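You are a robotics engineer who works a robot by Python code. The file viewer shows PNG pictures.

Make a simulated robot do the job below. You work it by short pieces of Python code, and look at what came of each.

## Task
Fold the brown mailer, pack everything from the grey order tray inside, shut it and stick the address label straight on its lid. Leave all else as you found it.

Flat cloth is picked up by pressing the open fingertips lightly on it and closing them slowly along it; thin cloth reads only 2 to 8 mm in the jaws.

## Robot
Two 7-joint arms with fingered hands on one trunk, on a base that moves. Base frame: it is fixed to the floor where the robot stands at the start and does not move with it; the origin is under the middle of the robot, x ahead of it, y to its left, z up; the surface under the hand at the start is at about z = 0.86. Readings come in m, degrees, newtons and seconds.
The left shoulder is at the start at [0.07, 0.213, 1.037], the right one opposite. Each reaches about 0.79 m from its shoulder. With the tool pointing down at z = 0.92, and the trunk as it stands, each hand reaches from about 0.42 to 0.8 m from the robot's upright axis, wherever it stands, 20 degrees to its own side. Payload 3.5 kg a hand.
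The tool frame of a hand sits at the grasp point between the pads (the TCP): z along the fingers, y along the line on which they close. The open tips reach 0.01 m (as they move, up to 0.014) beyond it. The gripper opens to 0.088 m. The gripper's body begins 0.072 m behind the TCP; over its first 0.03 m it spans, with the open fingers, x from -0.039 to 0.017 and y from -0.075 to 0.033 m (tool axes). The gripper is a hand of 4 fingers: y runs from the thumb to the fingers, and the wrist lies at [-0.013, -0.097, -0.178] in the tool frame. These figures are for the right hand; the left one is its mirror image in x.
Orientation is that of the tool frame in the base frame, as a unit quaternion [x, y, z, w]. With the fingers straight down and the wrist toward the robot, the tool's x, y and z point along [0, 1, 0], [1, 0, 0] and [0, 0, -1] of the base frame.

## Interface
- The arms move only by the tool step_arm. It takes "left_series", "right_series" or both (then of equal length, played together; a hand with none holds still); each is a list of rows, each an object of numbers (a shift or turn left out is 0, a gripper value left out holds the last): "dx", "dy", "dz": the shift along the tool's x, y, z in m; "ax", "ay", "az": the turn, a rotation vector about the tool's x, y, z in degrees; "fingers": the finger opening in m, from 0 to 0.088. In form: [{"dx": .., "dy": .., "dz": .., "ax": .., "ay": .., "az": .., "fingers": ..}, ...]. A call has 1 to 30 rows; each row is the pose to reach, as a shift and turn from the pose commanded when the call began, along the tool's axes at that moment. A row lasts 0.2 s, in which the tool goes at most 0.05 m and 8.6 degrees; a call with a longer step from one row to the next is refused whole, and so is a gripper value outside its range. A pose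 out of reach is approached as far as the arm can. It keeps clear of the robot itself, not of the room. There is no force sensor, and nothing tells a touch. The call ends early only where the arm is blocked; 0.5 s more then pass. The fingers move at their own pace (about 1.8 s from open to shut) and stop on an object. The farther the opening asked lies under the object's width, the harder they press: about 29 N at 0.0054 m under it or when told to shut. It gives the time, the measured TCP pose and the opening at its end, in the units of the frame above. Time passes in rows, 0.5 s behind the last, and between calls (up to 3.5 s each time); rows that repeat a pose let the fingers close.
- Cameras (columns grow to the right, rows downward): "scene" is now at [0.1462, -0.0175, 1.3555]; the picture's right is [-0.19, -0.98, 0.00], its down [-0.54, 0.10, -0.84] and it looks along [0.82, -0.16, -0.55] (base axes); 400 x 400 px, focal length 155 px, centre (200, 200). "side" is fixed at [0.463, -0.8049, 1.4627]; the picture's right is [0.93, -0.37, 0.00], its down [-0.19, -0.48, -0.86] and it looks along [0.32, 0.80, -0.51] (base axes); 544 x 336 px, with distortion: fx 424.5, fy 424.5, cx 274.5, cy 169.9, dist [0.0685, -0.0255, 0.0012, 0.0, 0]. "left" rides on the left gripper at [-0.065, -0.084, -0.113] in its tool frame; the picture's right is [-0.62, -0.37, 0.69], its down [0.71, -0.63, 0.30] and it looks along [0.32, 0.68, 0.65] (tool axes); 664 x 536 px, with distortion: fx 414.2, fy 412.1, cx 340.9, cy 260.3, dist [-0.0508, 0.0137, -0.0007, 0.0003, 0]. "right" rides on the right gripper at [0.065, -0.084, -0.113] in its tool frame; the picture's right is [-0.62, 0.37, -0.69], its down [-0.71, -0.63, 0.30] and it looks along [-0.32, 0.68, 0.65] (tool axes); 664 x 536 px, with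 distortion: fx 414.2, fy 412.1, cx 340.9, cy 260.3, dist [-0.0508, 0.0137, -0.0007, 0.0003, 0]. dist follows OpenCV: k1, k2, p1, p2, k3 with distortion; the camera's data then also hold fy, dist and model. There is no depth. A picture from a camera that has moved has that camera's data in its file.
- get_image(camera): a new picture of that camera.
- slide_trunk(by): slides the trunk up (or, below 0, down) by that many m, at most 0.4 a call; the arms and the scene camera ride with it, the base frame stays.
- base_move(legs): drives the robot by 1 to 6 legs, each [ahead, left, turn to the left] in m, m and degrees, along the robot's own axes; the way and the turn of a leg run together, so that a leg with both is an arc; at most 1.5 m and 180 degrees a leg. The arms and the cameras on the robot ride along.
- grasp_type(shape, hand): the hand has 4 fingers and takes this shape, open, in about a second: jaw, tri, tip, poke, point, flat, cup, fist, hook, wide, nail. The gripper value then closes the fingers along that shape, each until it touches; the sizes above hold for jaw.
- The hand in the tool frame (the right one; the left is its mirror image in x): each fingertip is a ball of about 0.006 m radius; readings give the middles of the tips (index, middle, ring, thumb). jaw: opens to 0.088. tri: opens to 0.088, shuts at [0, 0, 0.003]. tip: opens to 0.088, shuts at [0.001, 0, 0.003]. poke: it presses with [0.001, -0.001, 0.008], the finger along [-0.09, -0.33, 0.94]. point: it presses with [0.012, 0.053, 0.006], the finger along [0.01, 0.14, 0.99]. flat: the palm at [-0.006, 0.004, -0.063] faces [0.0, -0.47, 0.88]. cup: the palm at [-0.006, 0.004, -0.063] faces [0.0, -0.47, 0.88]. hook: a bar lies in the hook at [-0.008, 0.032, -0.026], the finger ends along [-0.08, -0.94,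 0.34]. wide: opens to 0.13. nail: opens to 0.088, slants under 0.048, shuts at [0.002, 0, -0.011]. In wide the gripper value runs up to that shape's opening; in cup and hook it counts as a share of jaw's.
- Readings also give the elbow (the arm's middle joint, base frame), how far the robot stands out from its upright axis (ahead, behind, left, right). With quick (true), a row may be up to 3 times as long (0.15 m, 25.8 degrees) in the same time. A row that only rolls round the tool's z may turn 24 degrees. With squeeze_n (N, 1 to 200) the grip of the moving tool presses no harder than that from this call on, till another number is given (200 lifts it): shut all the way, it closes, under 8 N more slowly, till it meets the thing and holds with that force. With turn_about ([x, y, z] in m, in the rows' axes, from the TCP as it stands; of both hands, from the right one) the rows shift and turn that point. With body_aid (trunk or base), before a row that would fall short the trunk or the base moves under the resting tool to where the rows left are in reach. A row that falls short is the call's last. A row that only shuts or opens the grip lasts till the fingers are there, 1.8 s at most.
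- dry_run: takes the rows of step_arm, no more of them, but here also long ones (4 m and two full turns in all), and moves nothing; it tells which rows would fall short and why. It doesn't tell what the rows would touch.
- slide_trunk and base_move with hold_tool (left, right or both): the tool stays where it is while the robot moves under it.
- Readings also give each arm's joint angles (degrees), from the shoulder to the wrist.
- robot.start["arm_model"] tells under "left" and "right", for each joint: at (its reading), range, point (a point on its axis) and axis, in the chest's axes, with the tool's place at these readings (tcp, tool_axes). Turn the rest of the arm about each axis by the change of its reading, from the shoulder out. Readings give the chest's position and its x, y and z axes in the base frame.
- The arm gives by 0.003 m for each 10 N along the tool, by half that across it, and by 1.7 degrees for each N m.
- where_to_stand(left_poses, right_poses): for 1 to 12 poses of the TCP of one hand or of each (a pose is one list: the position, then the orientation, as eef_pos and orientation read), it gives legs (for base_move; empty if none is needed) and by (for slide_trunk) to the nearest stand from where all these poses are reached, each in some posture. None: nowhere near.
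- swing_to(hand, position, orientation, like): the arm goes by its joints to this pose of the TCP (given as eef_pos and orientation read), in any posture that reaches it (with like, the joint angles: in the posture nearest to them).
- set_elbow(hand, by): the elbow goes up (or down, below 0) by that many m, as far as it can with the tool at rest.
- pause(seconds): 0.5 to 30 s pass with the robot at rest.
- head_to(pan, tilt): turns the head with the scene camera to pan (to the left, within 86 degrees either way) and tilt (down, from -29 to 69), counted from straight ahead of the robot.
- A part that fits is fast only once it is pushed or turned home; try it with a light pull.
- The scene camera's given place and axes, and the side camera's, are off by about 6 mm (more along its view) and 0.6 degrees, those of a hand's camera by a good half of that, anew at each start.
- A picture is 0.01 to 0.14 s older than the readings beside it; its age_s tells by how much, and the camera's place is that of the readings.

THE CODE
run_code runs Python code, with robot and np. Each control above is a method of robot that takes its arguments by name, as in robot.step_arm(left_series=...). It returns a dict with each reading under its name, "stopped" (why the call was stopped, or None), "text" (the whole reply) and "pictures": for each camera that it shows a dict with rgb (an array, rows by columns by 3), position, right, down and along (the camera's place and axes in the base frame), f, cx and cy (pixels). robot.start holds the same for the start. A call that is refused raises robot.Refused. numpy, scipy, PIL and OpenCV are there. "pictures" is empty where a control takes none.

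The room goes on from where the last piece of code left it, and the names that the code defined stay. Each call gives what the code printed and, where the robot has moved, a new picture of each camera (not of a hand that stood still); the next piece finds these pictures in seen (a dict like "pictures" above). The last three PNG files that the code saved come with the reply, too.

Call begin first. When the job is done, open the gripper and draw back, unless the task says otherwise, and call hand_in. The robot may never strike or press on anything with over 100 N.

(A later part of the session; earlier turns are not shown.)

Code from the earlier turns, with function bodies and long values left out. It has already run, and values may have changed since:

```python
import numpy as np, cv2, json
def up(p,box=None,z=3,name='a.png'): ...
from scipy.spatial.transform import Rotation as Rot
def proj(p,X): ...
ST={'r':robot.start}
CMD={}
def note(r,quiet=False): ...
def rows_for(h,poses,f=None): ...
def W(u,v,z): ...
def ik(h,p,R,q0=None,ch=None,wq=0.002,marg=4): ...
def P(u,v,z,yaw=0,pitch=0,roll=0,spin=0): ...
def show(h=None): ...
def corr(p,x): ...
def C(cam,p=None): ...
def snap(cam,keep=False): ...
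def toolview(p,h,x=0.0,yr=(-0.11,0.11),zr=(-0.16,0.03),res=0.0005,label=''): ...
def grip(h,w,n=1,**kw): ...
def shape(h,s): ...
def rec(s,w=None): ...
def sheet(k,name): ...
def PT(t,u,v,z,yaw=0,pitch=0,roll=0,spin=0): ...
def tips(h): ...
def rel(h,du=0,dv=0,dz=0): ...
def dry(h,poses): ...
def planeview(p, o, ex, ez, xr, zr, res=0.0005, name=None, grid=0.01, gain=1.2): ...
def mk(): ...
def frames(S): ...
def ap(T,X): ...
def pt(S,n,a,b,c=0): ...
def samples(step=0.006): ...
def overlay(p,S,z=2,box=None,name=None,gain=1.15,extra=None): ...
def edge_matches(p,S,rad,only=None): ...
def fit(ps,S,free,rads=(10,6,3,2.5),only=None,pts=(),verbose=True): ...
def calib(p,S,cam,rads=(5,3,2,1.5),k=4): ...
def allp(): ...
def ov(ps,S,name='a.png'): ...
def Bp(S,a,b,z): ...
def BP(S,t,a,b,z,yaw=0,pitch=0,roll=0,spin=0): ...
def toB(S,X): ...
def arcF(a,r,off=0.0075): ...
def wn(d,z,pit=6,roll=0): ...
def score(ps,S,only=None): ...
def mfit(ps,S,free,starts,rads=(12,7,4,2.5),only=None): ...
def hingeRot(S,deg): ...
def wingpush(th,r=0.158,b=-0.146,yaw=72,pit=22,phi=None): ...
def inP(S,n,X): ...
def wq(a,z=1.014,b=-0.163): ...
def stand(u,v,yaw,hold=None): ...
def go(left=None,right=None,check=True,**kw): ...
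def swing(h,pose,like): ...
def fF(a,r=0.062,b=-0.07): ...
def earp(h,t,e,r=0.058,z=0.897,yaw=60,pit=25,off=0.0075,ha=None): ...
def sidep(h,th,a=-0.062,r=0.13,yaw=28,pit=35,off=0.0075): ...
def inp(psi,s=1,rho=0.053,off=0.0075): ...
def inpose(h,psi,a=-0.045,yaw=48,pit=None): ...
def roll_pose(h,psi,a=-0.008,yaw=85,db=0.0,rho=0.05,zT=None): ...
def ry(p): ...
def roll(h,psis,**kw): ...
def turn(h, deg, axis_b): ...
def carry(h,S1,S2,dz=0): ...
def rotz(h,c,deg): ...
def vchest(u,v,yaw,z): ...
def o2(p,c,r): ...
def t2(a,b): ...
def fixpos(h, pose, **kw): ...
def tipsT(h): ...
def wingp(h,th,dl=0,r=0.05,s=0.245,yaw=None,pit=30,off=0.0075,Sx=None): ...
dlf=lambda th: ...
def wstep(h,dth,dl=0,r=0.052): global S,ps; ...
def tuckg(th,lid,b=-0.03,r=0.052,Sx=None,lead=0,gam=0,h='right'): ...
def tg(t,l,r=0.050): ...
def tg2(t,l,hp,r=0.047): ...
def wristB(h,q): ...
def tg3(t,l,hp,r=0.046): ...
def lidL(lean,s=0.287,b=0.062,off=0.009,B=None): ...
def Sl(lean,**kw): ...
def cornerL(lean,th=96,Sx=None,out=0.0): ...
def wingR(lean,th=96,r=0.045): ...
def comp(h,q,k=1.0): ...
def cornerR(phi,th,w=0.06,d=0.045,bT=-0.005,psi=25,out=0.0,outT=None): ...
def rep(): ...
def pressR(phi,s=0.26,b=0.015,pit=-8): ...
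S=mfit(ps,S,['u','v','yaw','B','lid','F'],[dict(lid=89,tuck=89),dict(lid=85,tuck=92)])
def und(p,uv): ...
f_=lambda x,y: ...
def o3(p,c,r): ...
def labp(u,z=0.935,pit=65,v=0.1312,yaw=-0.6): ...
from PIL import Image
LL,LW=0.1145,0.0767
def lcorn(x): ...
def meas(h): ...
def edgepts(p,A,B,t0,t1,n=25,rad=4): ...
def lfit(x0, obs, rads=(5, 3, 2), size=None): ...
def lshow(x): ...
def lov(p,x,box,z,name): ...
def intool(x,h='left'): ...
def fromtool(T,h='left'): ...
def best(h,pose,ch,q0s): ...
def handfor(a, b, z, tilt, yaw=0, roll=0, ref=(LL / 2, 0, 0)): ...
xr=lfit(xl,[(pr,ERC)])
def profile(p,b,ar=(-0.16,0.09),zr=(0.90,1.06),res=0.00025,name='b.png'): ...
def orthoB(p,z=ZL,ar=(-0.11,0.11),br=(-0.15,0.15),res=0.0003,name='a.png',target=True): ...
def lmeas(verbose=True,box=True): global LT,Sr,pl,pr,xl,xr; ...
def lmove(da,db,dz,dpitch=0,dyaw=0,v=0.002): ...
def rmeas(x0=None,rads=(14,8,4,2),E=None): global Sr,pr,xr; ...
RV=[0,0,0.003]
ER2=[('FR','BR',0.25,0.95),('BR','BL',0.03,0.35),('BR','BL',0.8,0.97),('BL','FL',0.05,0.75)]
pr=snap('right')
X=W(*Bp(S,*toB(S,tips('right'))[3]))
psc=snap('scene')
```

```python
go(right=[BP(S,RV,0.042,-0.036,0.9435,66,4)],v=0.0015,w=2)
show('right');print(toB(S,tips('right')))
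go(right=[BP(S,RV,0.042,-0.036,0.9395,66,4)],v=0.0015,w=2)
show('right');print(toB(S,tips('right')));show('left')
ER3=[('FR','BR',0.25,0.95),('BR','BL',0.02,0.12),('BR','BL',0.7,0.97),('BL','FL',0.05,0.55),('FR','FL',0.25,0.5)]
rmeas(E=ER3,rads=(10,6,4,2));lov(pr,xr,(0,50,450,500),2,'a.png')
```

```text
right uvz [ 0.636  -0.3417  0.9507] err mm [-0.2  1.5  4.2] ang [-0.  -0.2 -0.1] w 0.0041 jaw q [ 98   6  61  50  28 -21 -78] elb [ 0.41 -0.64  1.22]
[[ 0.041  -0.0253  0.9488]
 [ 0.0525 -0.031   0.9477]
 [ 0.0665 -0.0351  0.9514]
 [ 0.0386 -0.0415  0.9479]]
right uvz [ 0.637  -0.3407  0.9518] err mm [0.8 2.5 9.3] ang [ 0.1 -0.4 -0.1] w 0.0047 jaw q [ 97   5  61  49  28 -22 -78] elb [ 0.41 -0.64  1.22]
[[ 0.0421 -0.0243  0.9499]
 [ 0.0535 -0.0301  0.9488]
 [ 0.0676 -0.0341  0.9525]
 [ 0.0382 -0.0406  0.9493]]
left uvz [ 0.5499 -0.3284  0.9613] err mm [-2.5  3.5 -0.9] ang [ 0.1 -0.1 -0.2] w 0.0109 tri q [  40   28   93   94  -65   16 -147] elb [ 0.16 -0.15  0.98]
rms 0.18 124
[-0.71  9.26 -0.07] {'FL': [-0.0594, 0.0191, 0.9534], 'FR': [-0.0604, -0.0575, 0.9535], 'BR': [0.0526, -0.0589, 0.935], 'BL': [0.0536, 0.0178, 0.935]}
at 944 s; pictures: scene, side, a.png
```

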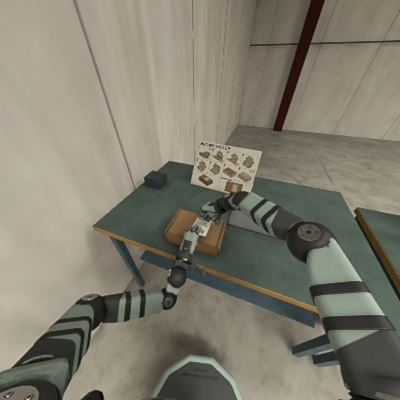

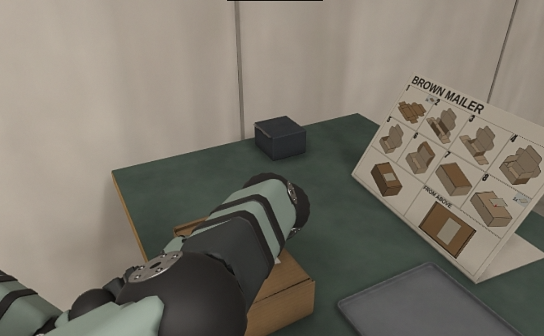

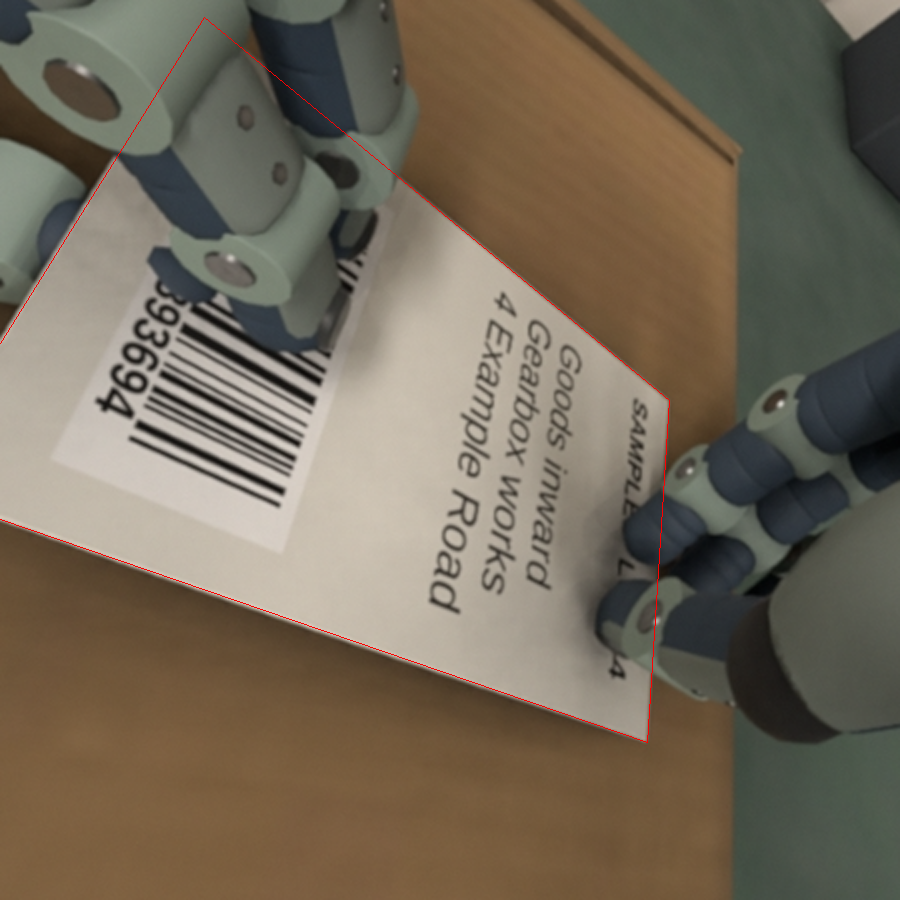

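```python
go(right=[BP(S,RV,0.042,-0.036,0.9425,66,4)],v=0.0015,w=2)
show('right');print(toB(S,tips('left')))
lmove(-0.010,0,0,0,0,v=0.002)
show('right');show('left');print(toB(S,tips('left')));print(toB(S,tips('right')))
rmeas(E=ER3,rads=(14,8,4,2));lov(pr,xr,(0,50,450,500),2,'a.png')
```

```text
right uvz [ 0.6365 -0.3397  0.952 ] err mm [0.3 3.4 6.5] ang [-0.  -0.2 -0.1] w 0.0044 jaw q [ 98   5  61  50  28 -21 -78] elb [ 0.41 -0.64  1.22]
[[-0.0389 -0.0274  0.9699]
 [-0.0383 -0.0119  0.9709]
 [-0.0907  0.0014  0.9739]
 [-0.0457 -0.0195  0.9514]]
right uvz [ 0.6369 -0.3399  0.9516] err mm [0.7 3.3 6.1] ang [-0.  -0.2 -0.1] w 0.0043 jaw q [ 98   5  61  50  28 -21 -78] elb [ 0.41 -0.64  1.22]
left uvz [ 0.541  -0.3306  0.9607] err mm [-1.4  1.5 -1.5] ang [ 0.1 -0.1 -0.1] w 0.0078 tri q [  39   29   92   97  -67   16 -149] elb [ 0.15 -0.14  0.98]
[[-0.0476 -0.0296  0.9687]
 [-0.047  -0.0141  0.9697]
 [-0.0994 -0.0009  0.9726]
 [-0.0543 -0.0217  0.9502]]
[[ 0.042  -0.0235  0.9497]
 [ 0.0534 -0.0293  0.9486]
 [ 0.0675 -0.0333  0.9523]
 [ 0.0391 -0.0413  0.9488]]
rms 0.22 122
[-0.73  9.72 -0.17] {'FL': [-0.0594, 0.019, 0.955], 'FR': [-0.0603, -0.0577, 0.9552], 'BR': [0.0525, -0.0591, 0.9359], 'BL': [0.0535, 0.0176, 0.9357]}
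at 946 s; pictures: scene, left, side, a.png
```

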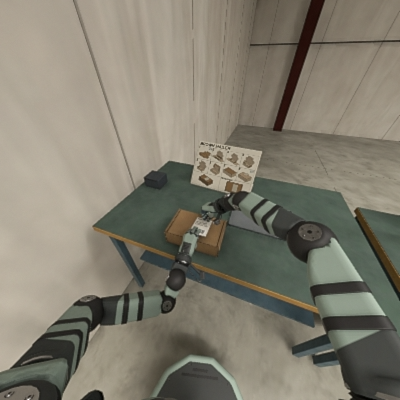

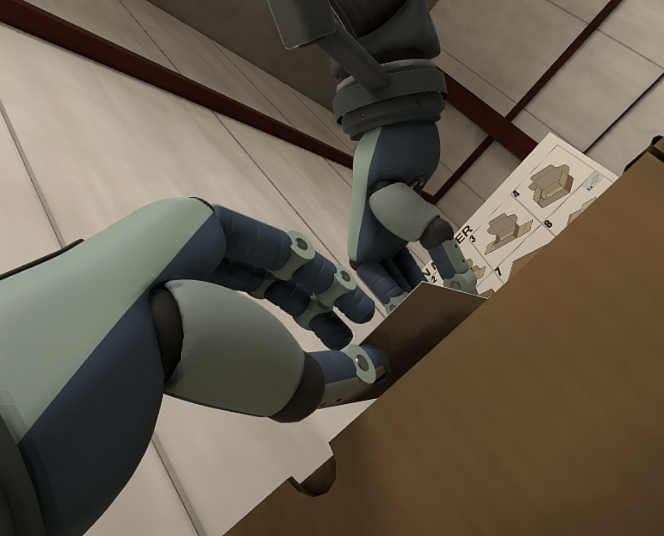

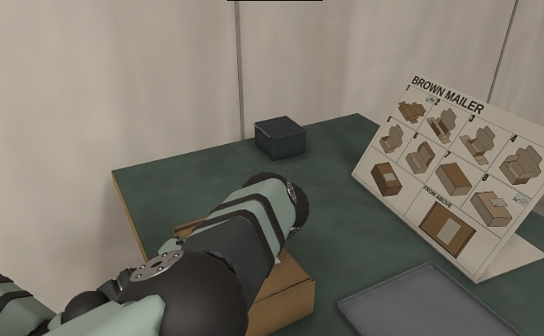

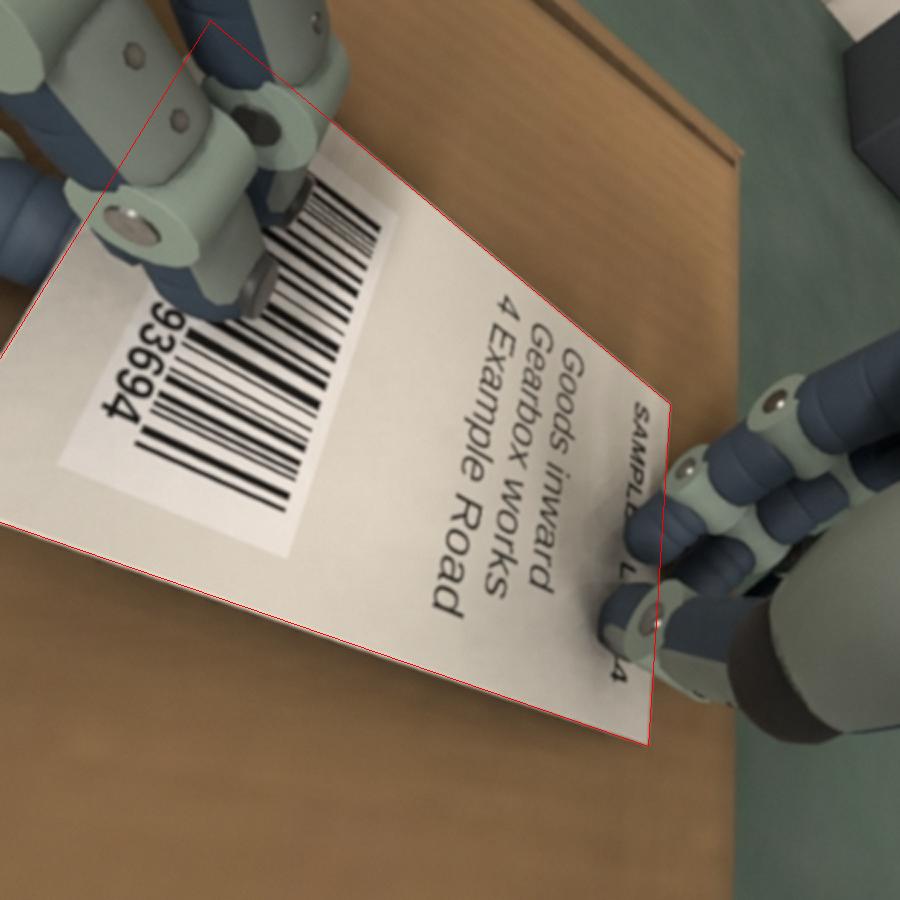

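```python
lmove(-0.022,0,0,0,0,v=0.002)
show('right');show('left');print(toB(S,tips('left')));print(toB(S,tips('right')))
R0=Rot.from_rotvec(xr[3:6]);far=xr[:3]+R0.apply([LL/2,0,0]);R1=R0*Rot.from_euler('y',-9.7,degrees=True);x0=np.r_[far-R1.apply([LL/2,0,0]),R1.as_rotvec()]
pr=snap('right');lov(pr,x0,(0,50,450,500),2,'a.png')
```

```text
right uvz [ 0.636  -0.3405  0.9481] err mm [-0.2  2.7  2.6] ang [-0.1 -0.1 -0.1] w 0.0031 jaw q [ 97   6  61  50  28 -21 -78] elb [ 0.41 -0.64  1.22]
left uvz [ 0.5193 -0.3301  0.9619] err mm [-1.1  2.4 -0.3] ang [ 0.1  0.  -0.1] w 0.0065 tri q [  38   30   90  102  -70   16 -152] elb [ 0.14 -0.14  0.98]
[[-0.0692 -0.0287  0.9699]
 [-0.0686 -0.0132  0.9709]
 [-0.1211  0.      0.974 ]
 [-0.0759 -0.0206  0.9506]]
[[ 0.0411 -0.0241  0.9462]
 [ 0.0525 -0.0298  0.945 ]
 [ 0.0666 -0.0339  0.9487]
 [ 0.0388 -0.0407  0.9454]]
at 948 s; pictures: scene, right, left, side, a.png
```

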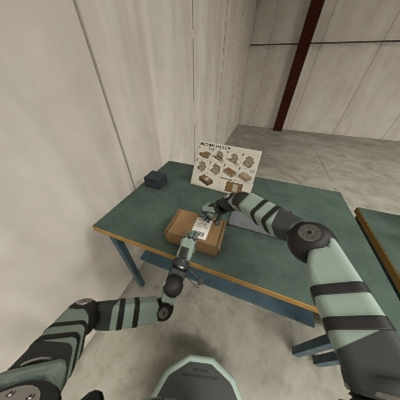

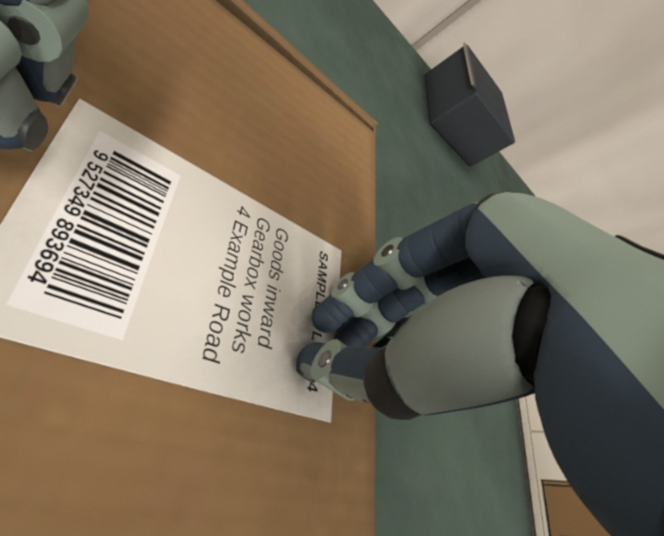

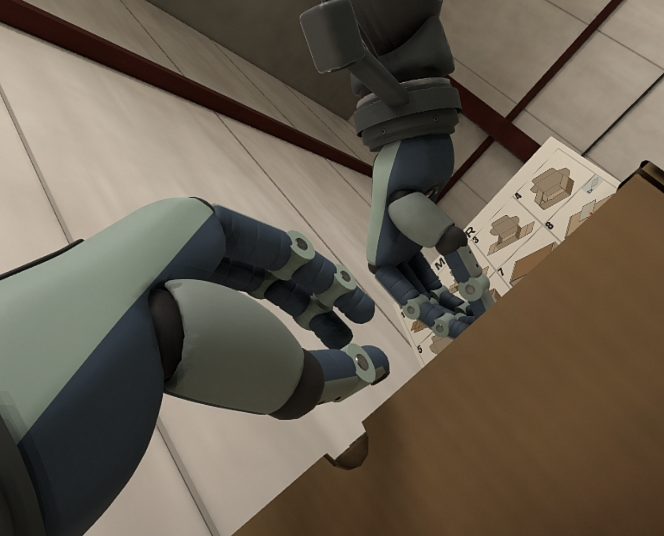

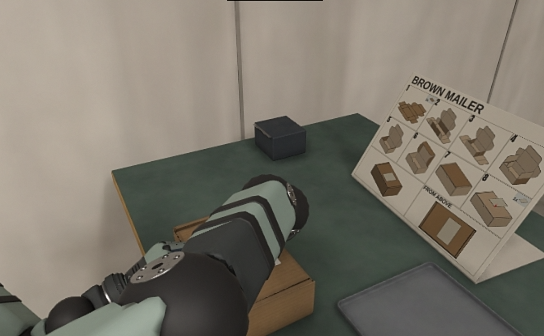

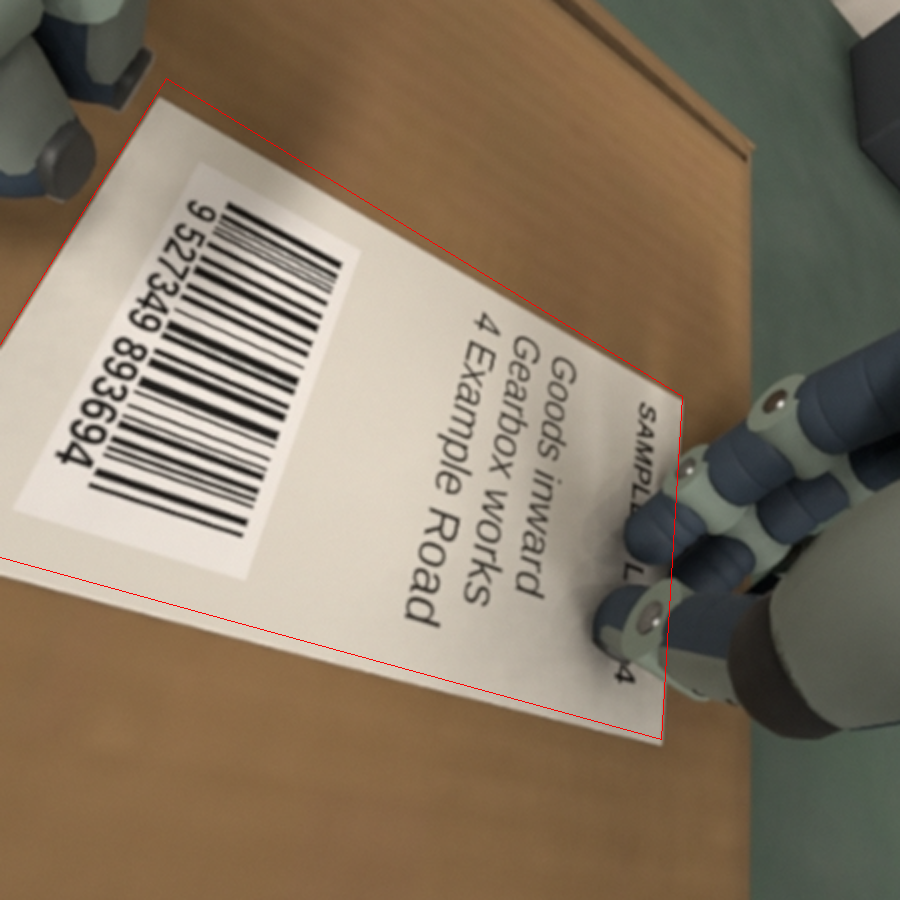

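```python
rmeas(x0,E=ER3,rads=(14,8,4,2))
p,R=CMD['left']
go(left=[rel('left',-0.012,0,0.03),P(0.53,-0.13,1.06,-5,55)],v=0.015,w=4)
go(right=[BP(S,RV,0.042,-0.036,0.965,66,4),BP(S,RV,0.03,-0.09,1.05,62,4)],v=0.008,w=3)
show('left');show('right')
pr=snap('right');orthoB(pr,z=0.9355)
EALL=[('FR','BR',0.05,0.95),('BR','BL',0.05,0.95),('BL','FL',0.05,0.95),('FR','FL',0.05,0.95)]
rmeas(E=EALL,rads=(10,6,3,2))
```

```text
rms 0.29 111
[-0.85 -1.81 -0.21] {'FL': [-0.0605, 0.0181, 0.9321], 'FR': [-0.0617, -0.0586, 0.9324], 'BR': [0.0528, -0.0603, 0.936], 'BL': [0.0539, 0.0164, 0.9357]}
left uvz [ 0.5286 -0.128   1.0589] err mm [-1.4  2.  -1.1] ang [-0.1 -0.2 -0.4] w 0.0065 tri q [  62   71   97  109  -22   14 -106] elb [ 0.06 -0.01  1.14]
right uvz [ 0.6244 -0.3956  1.0515] err mm [-0.9  1.8 -1.5] ang [-0.1 -0.1 -0. ] w 0.005 jaw q [111  19  67  69  38 -18 -74] elb [ 0.41 -0.71  1.29]
rms 0.06 100
[-0.94 -1.77 -0.22] {'FL': [-0.0622, 0.019, 0.9302], 'FR': [-0.0635, -0.0577, 0.9305], 'BR': [0.0509, -0.0596, 0.934], 'BL': [0.0522, 0.0171, 0.9337]}
at 957 s; pictures: scene, right, left, side, a.png
```

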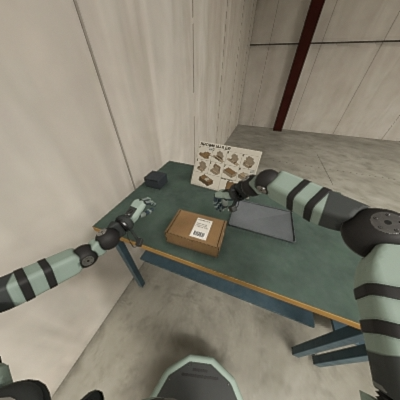

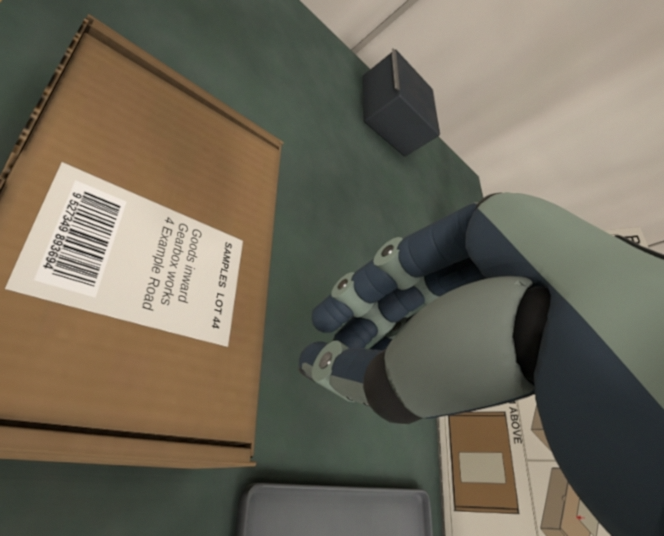

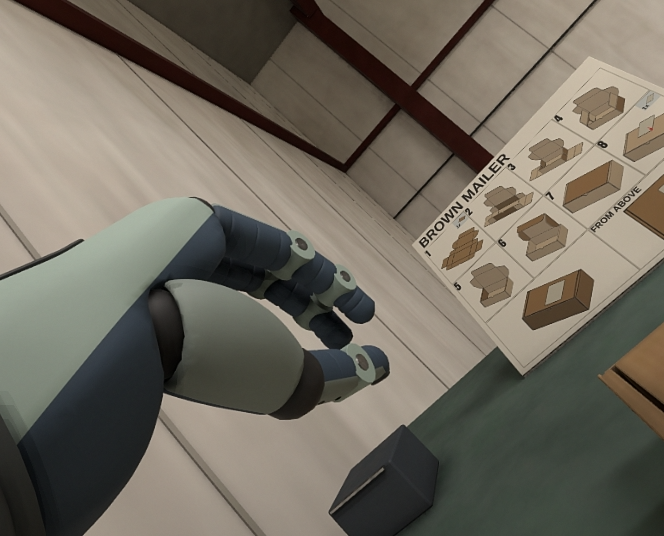

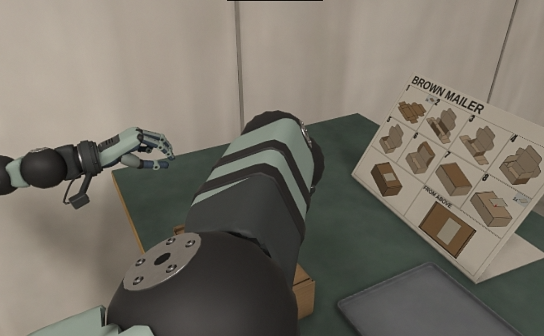

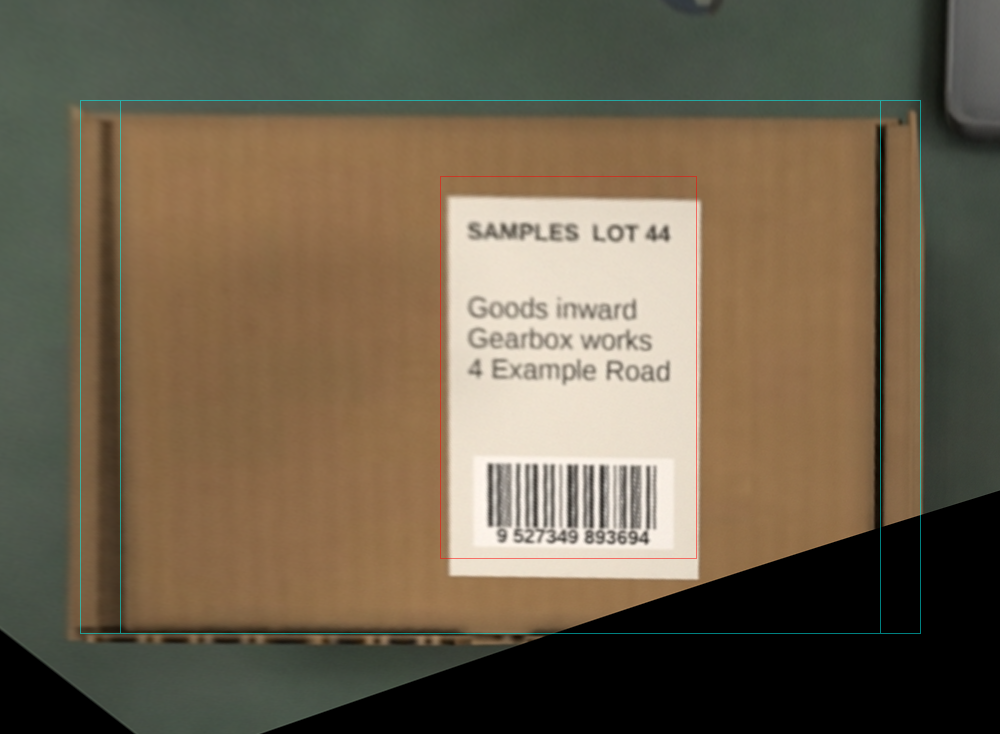

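```python
def press(a,b,d=0.004,yaw=55,pit=5):
    zc=0.9355+(a-0.053)*0.031+0.0095
    go(right=BP(S,RV,a,b,zc+0.010,yaw,pit),v=0.012,w=3)
    go(right=BP(S,RV,a,b,zc-d,yaw,pit),v=0.003,w=3)
    note(robot.pause(seconds=0.8))
    print((a,b),'zc',round(zc,4),end=' ');show('right')
    go(right=BP(S,RV,a,b,zc+0.012,yaw,pit),v=0.006,w=3)
go(right=BP(S,RV,-0.006,-0.022,0.98,55,5),v=0.012,w=3)
press(-0.006,-0.023)
pr=snap('right');Image.fromarray(pr['rgb']).save('a.png')
press(-0.045,-0.023)
```

```text
(-0.006, -0.023) zc 0.9432 right uvz [ 0.587  -0.3295  0.9461] err mm [-0.9  1.7  3.9] ang [ 0.3 -0.1 -0.1] w 0.0026 jaw q [100  11  66  72  32   2 -64] elb [ 0.42 -0.67  1.23]
(-0.045, -0.023) zc 0.942 right uvz [ 0.5481 -0.3301  0.945 ] err mm [-0.9  1.9  4. ] ang [0.2 0.1 0.1] w 0.0032 jaw q [100  13  68  83  34   9 -60] elb [ 0.42 -0.68  1.23]
at 968 s; pictures: scene, right, side, a.png
```

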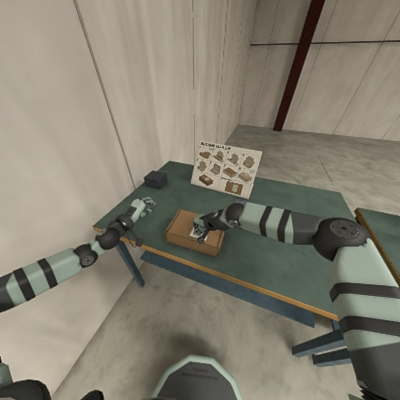

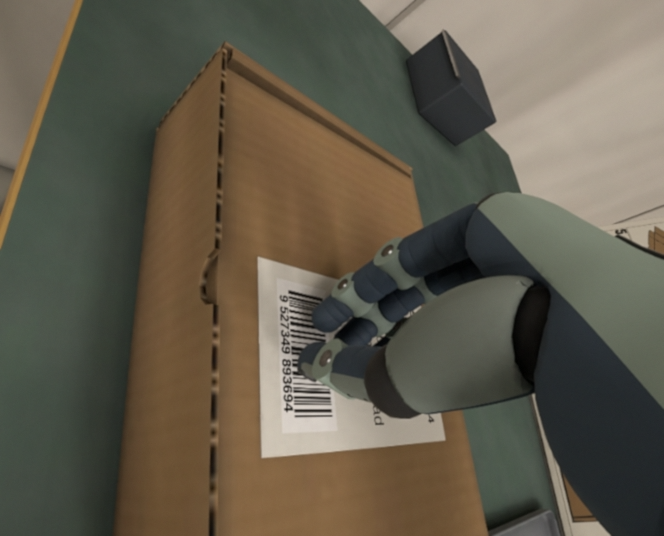

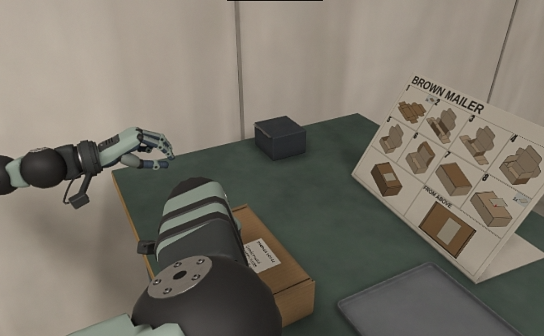

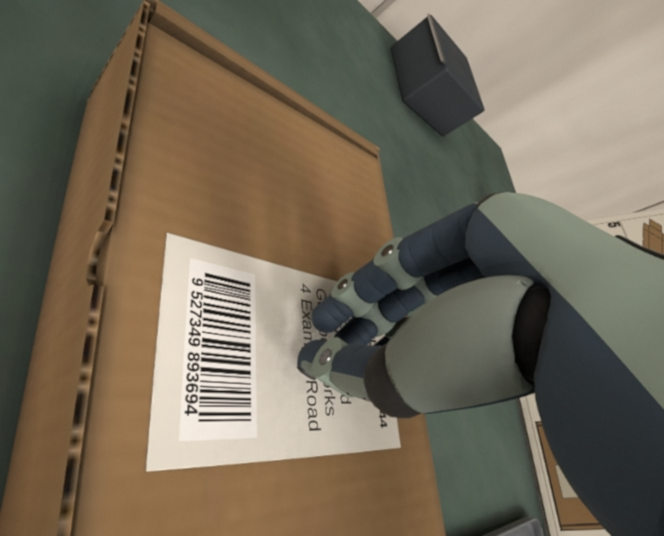

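```python
for a,b in [(-0.047,-0.044),(-0.047,0.008),(-0.004,0.008),(0.042,0.008),(0.042,-0.018),(0.042,-0.044),(-0.004,-0.044)]:
    press(a,b,yaw=52)
press(-0.003,-0.018,d=0.006,yaw=52)
go(right=BP(S,RV,0.02,-0.09,1.07,55,4),v=0.012,w=3)
rmeas(E=EALL,rads=(10,6,3,2));orthoB(pr,z=0.9325)
```

```text
(-0.047, -0.044) zc 0.9419 right uvz [ 0.5462 -0.352   0.9456] err mm [-1.2  1.   4.7] ang [0.3 0.2 0.4] w 0.0049 jaw q [101  17  68  88  36  12 -58] elb [ 0.42 -0.7   1.23]
(-0.047, 0.008) zc 0.9419 right uvz [ 0.5463 -0.3001  0.9455] err mm [0.1 0.9 4.6] ang [ 0.2 -0.1  0.1] w 0.0033 jaw q [ 99   7  69  77  37  10 -57] elb [ 0.41 -0.65  1.23]
(-0.004, 0.008) zc 0.9432 right uvz [ 0.5883 -0.298   0.946 ] err mm [-0.9  2.1  3.8] ang [ 0.1 -0.1  0.1] w 0.0039 jaw q [ 98   4  66  64  34   2 -61] elb [ 0.41 -0.63  1.23]
(0.042, 0.008) zc 0.9447 right uvz [ 0.6343 -0.2969  0.9491] err mm [-1.   2.3  5.5] ang [ 0.1  0.  -0. ] w 0.0042 jaw q [ 96  -2  62  46  32 -10 -66] elb [ 0.4  -0.6   1.21]
(0.042, -0.018) zc 0.9447 right uvz [ 0.6349 -0.3233  0.9488] err mm [-0.9  1.8  5.2] ang [0.1 0.  0.1] w 0.0043 jaw q [ 97   4  65  54  33  -6 -68] elb [ 0.41 -0.64  1.22]
(0.042, -0.044) zc 0.9447 right uvz [ 0.6367 -0.3492  0.9479] err mm [0.4 2.  4.3] ang [0.  0.  0.1] w 0.0067 jaw q [ 98  10  64  60  32  -5 -67] elb [ 0.41 -0.66  1.22]
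(-0.004, -0.044) zc 0.9432 right uvz [ 0.5906 -0.3502  0.947 ] err mm [0.2 1.9 4.8] ang [ 0.1  0.  -0. ] w 0.0023 jaw q [100  14  67  76  34   5 -63] elb [ 0.42 -0.69  1.23]
(-0.003, -0.018) zc 0.9433 right uvz [ 0.5919 -0.3232  0.9468] err mm [1.1 2.9 6.5] ang [ 0.2 -0.  -0. ] w 0.0036 jaw q [ 99   9  66  70  34   3 -62] elb [ 0.41 -0.66  1.23]
rms 0.05 100
[-0.9  -1.9  -0.35] {'FL': [-0.0594, 0.0189, 0.931], 'FR': [-0.0606, -0.0578, 0.9314], 'BR': [0.0539, -0.0596, 0.9352], 'BL': [0.0551, 0.0171, 0.9347]}
at 1006 s; pictures: scene, right, side, a.png
```

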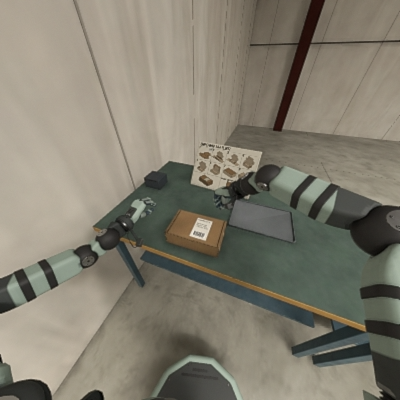

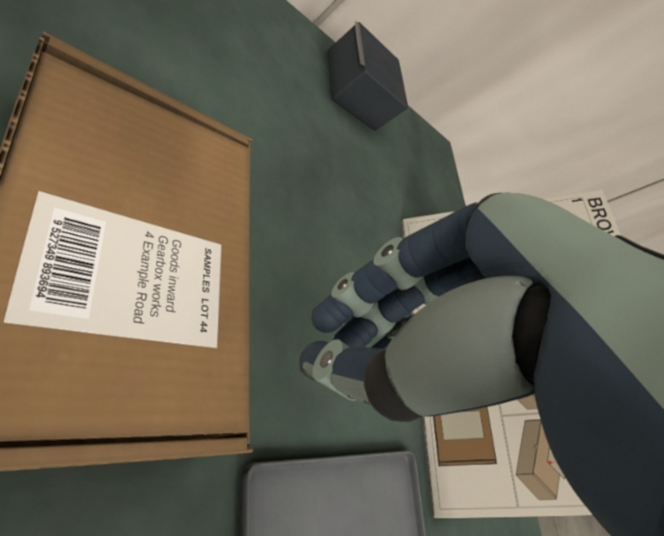

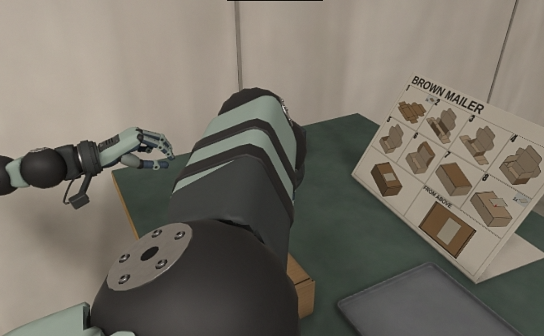

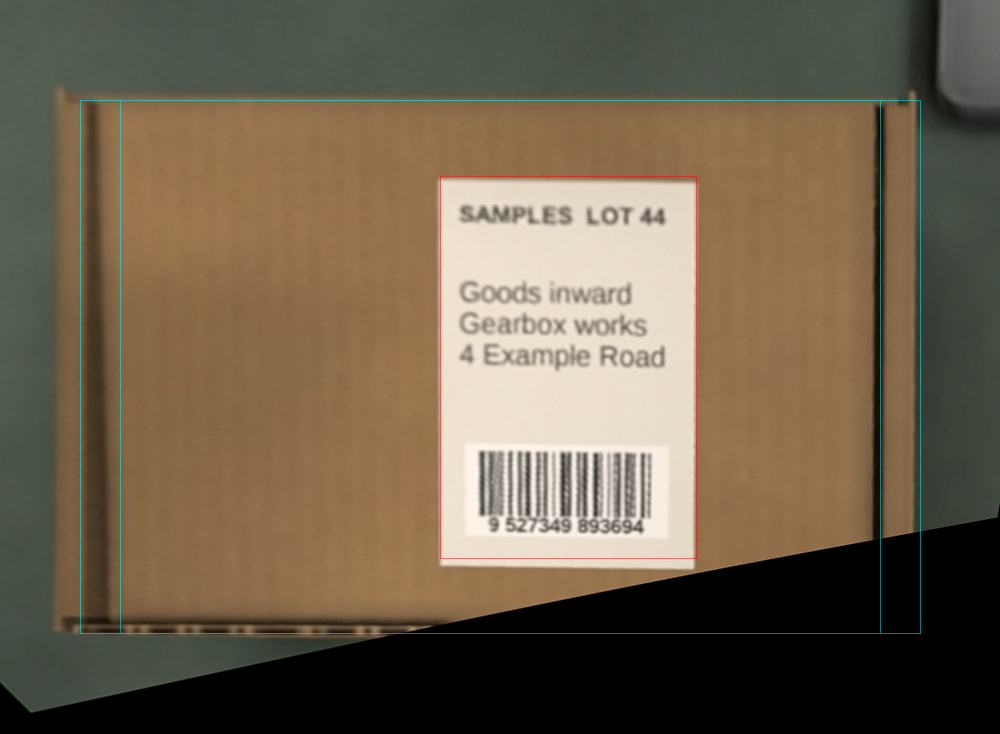

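```python
before=pr;hv=CMD['right']
a,b=-0.006,-0.018;zc=0.9437
go(right=BP(S,RV,a,b,zc+0.012,52,5),v=0.012,w=3)
go(right=BP(S,RV,a,b,zc-0.002,52,5),v=0.003,w=3);show('right');t0=toB(S,tips('right'))[3];p0=snap('right')
go(right=BP(S,RV,a+0.008,b,zc-0.002,52,5),v=0.002,w=3);show('right');t1=toB(S,tips('right'))[3];p1=snap('right')
print('thumb moved',(t1-t0).round(4))
go(right=BP(S,RV,a+0.008,b,zc+0.014,52,5),v=0.006,w=3)
go(right=hv,v=0.012,w=3)
rmeas(E=EALL,rads=(10,6,3,2))
A=orthoB(before,z=0.9325,name='a.png');B=orthoB(pr,z=0.9325,name='a.png')
def shift(A,B,box):
    g=lambda I:cv2.cvtColor(I[box[1]:box[3],box[0]:box[2]],cv2.COLOR_RGB2GRAY).astype(np.float32)
    a,b=g(A),g(B);w=cv2.createHanningWindow(a.shape[::-1],cv2.CV_32F);return np.round(np.array(cv2.phaseCorrelate(a,b,w)[0])*0.3,2)
print('label shift mm',shift(A,B,(420,160,720,560)),'corner L',shift(A,B,(20,50,160,190)),'corner R',shift(A,B,(830,60,935,170)),'front',shift(A,B,(30,580,300,660)))
```

```text
right uvz [ 0.587  -0.3242  0.9464] err mm [-0.8  1.9  1.7] ang [-0.3 -0.3  0.2] w 0.0045 jaw q [ 98  10  69  72  36   5 -64] elb [ 0.41 -0.66  1.23]
right uvz [ 0.5947 -0.3228  0.9471] err mm [-1.1  3.2  2.4] ang [-0.3 -0.1  0.2] w 0.0038 jaw q [ 98   9  69  69  35   4 -65] elb [ 0.41 -0.66  1.23]
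thumb moved [ 0.0055  0.0023 -0.0001]
rms 0.06 99
[-0.92 -1.9  -0.19] {'FL': [-0.0594, 0.0189, 0.9321], 'FR': [-0.0606, -0.0578, 0.9324], 'BR': [0.0538, -0.0597, 0.9362], 'BL': [0.0551, 0.017, 0.9359]}
label shift mm [-0.34 -0.34] corner L [-1.6  -0.09] corner R [ 0.14 -0.49] front [-1.07 -0.04]
at 1015 s; pictures: scene, side, a.png
```

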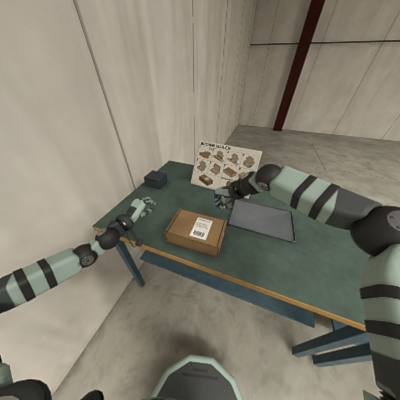

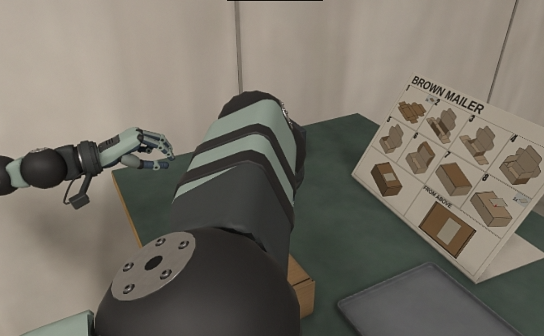

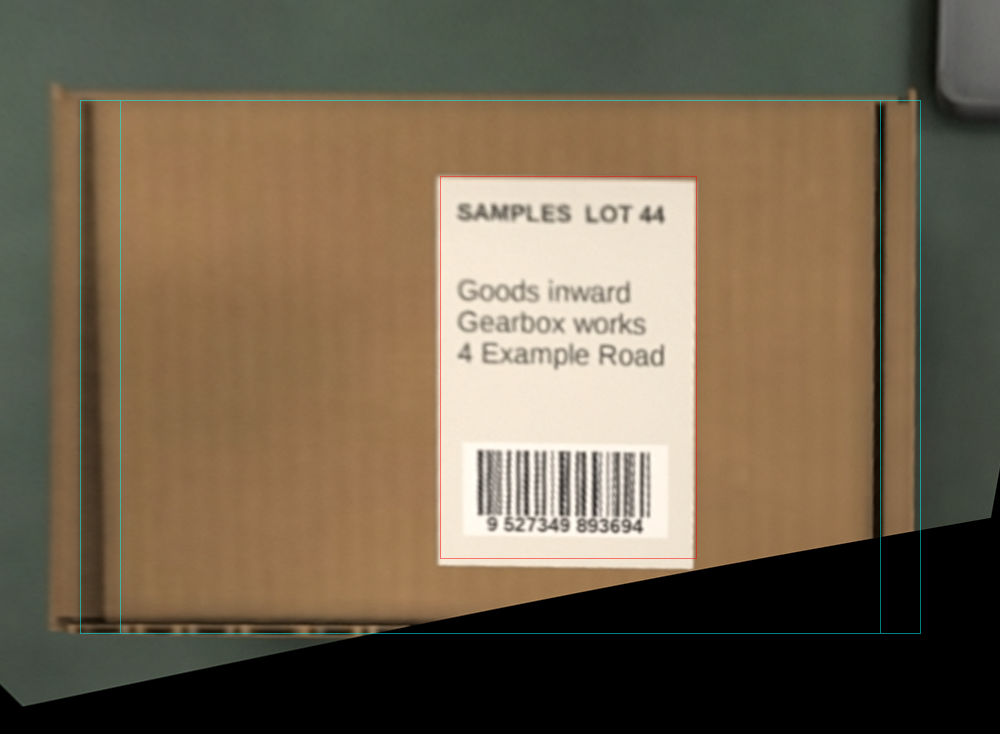

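```python
go(left=P(0.49,-0.12,1.12,-5,45),right=P(0.52,-0.60,1.14,35,10),v=0.02,w=4)
note(robot.step_arm(left_series=[{'fingers':0.088}],right_series=[{'fingers':0.088}],squeeze_n=200))
note(robot.pause(seconds=3))
show('left');show('right')
ps=allp()
up(ps[3],(100,110,330,290),4,'a.png')
Image.fromarray(ps[1]['rgb']).save('b.png')
up(ps[2],None,2,'c.png')
```

```text
left uvz [ 0.4876 -0.1192  1.119 ] err mm [-2.4  0.8 -1. ] ang [ 0.  -0.3 -0.3] w 0.0872 tri q [ 75  81 105 119   8  17 -90] elb [ 0.01 -0.01  1.18]
right uvz [ 0.5185 -0.5974  1.1415] err mm [-1.5  2.6  1.5] ang [-0.1  0.   0.1] w 0.0833 jaw q [135  61  74 125  64   2 -44] elb [ 0.31 -0.92  1.31]
at 1027 s; pictures: scene, right, left, side, a.png, b.png, c.png
```

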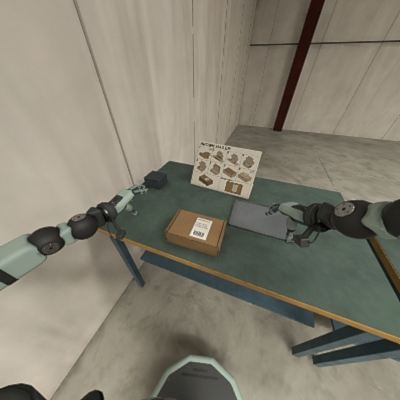

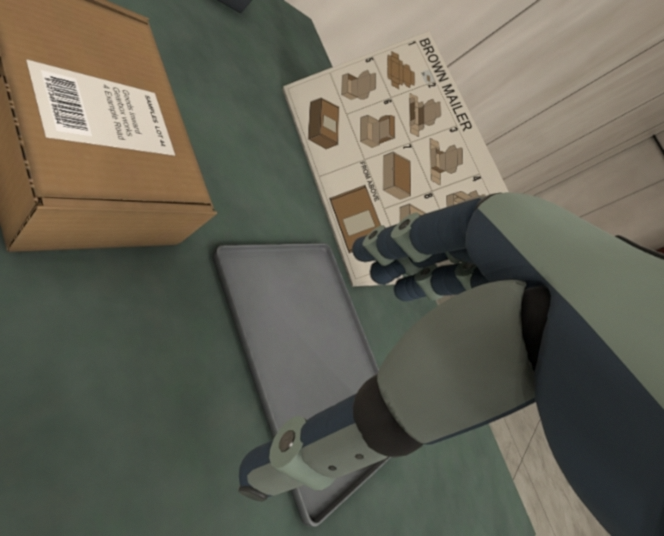

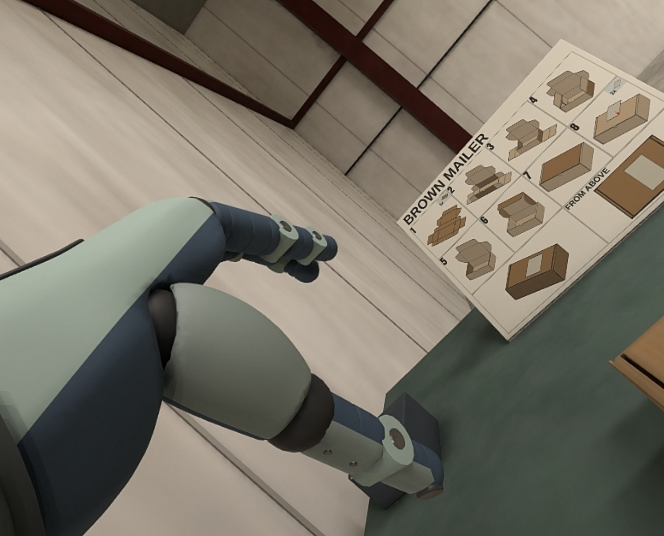

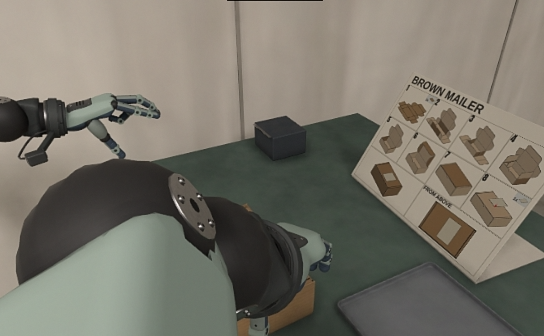

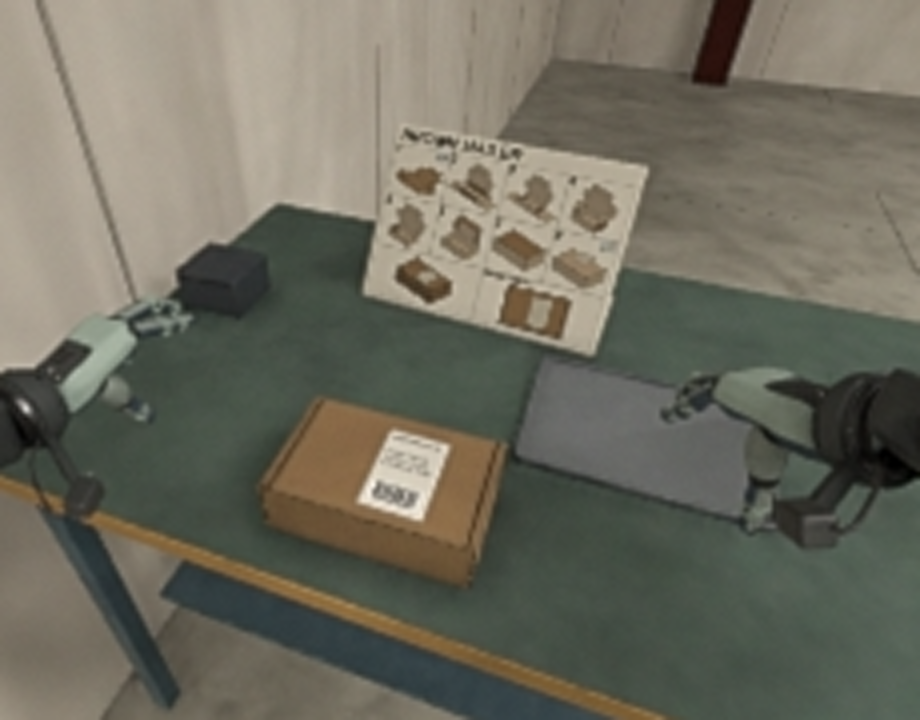

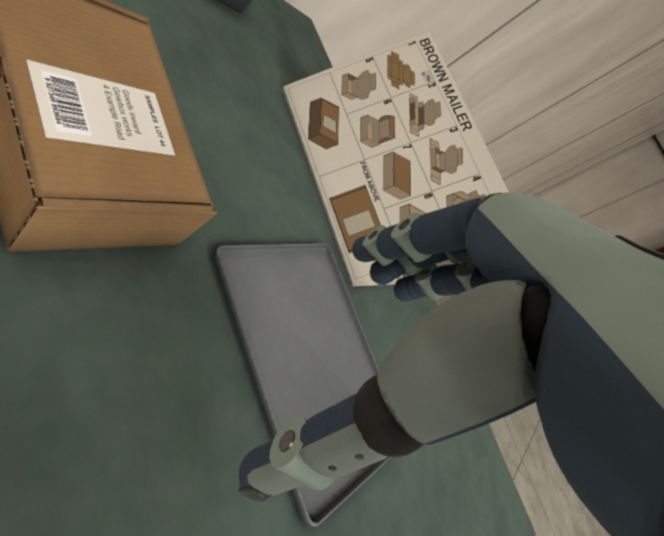

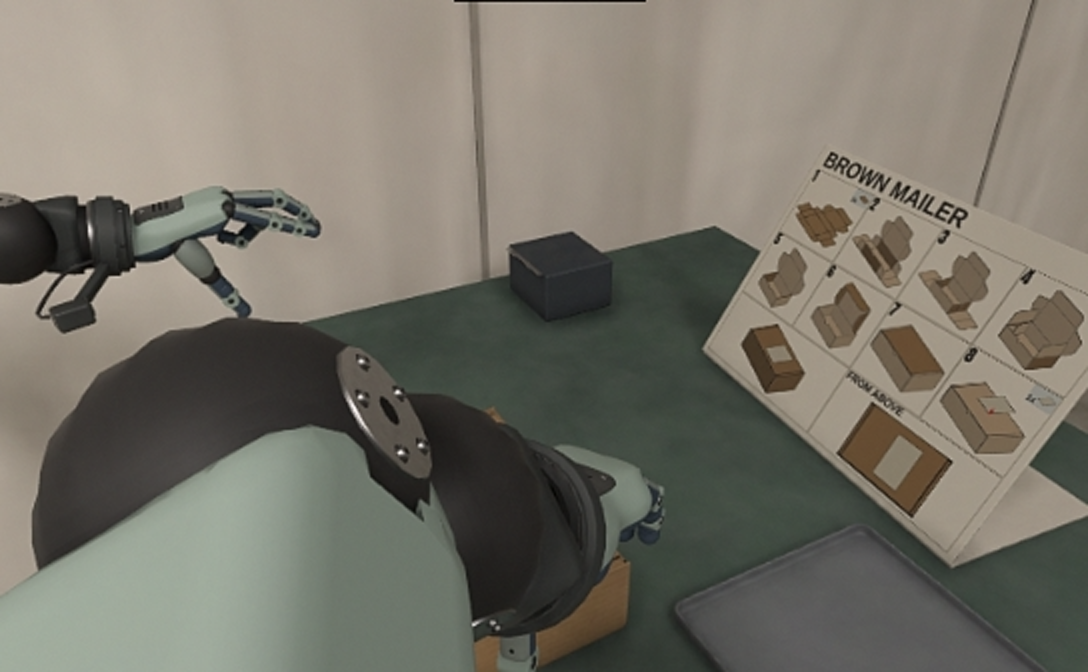

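Request:
hand_in()

```text
Handed in.
```

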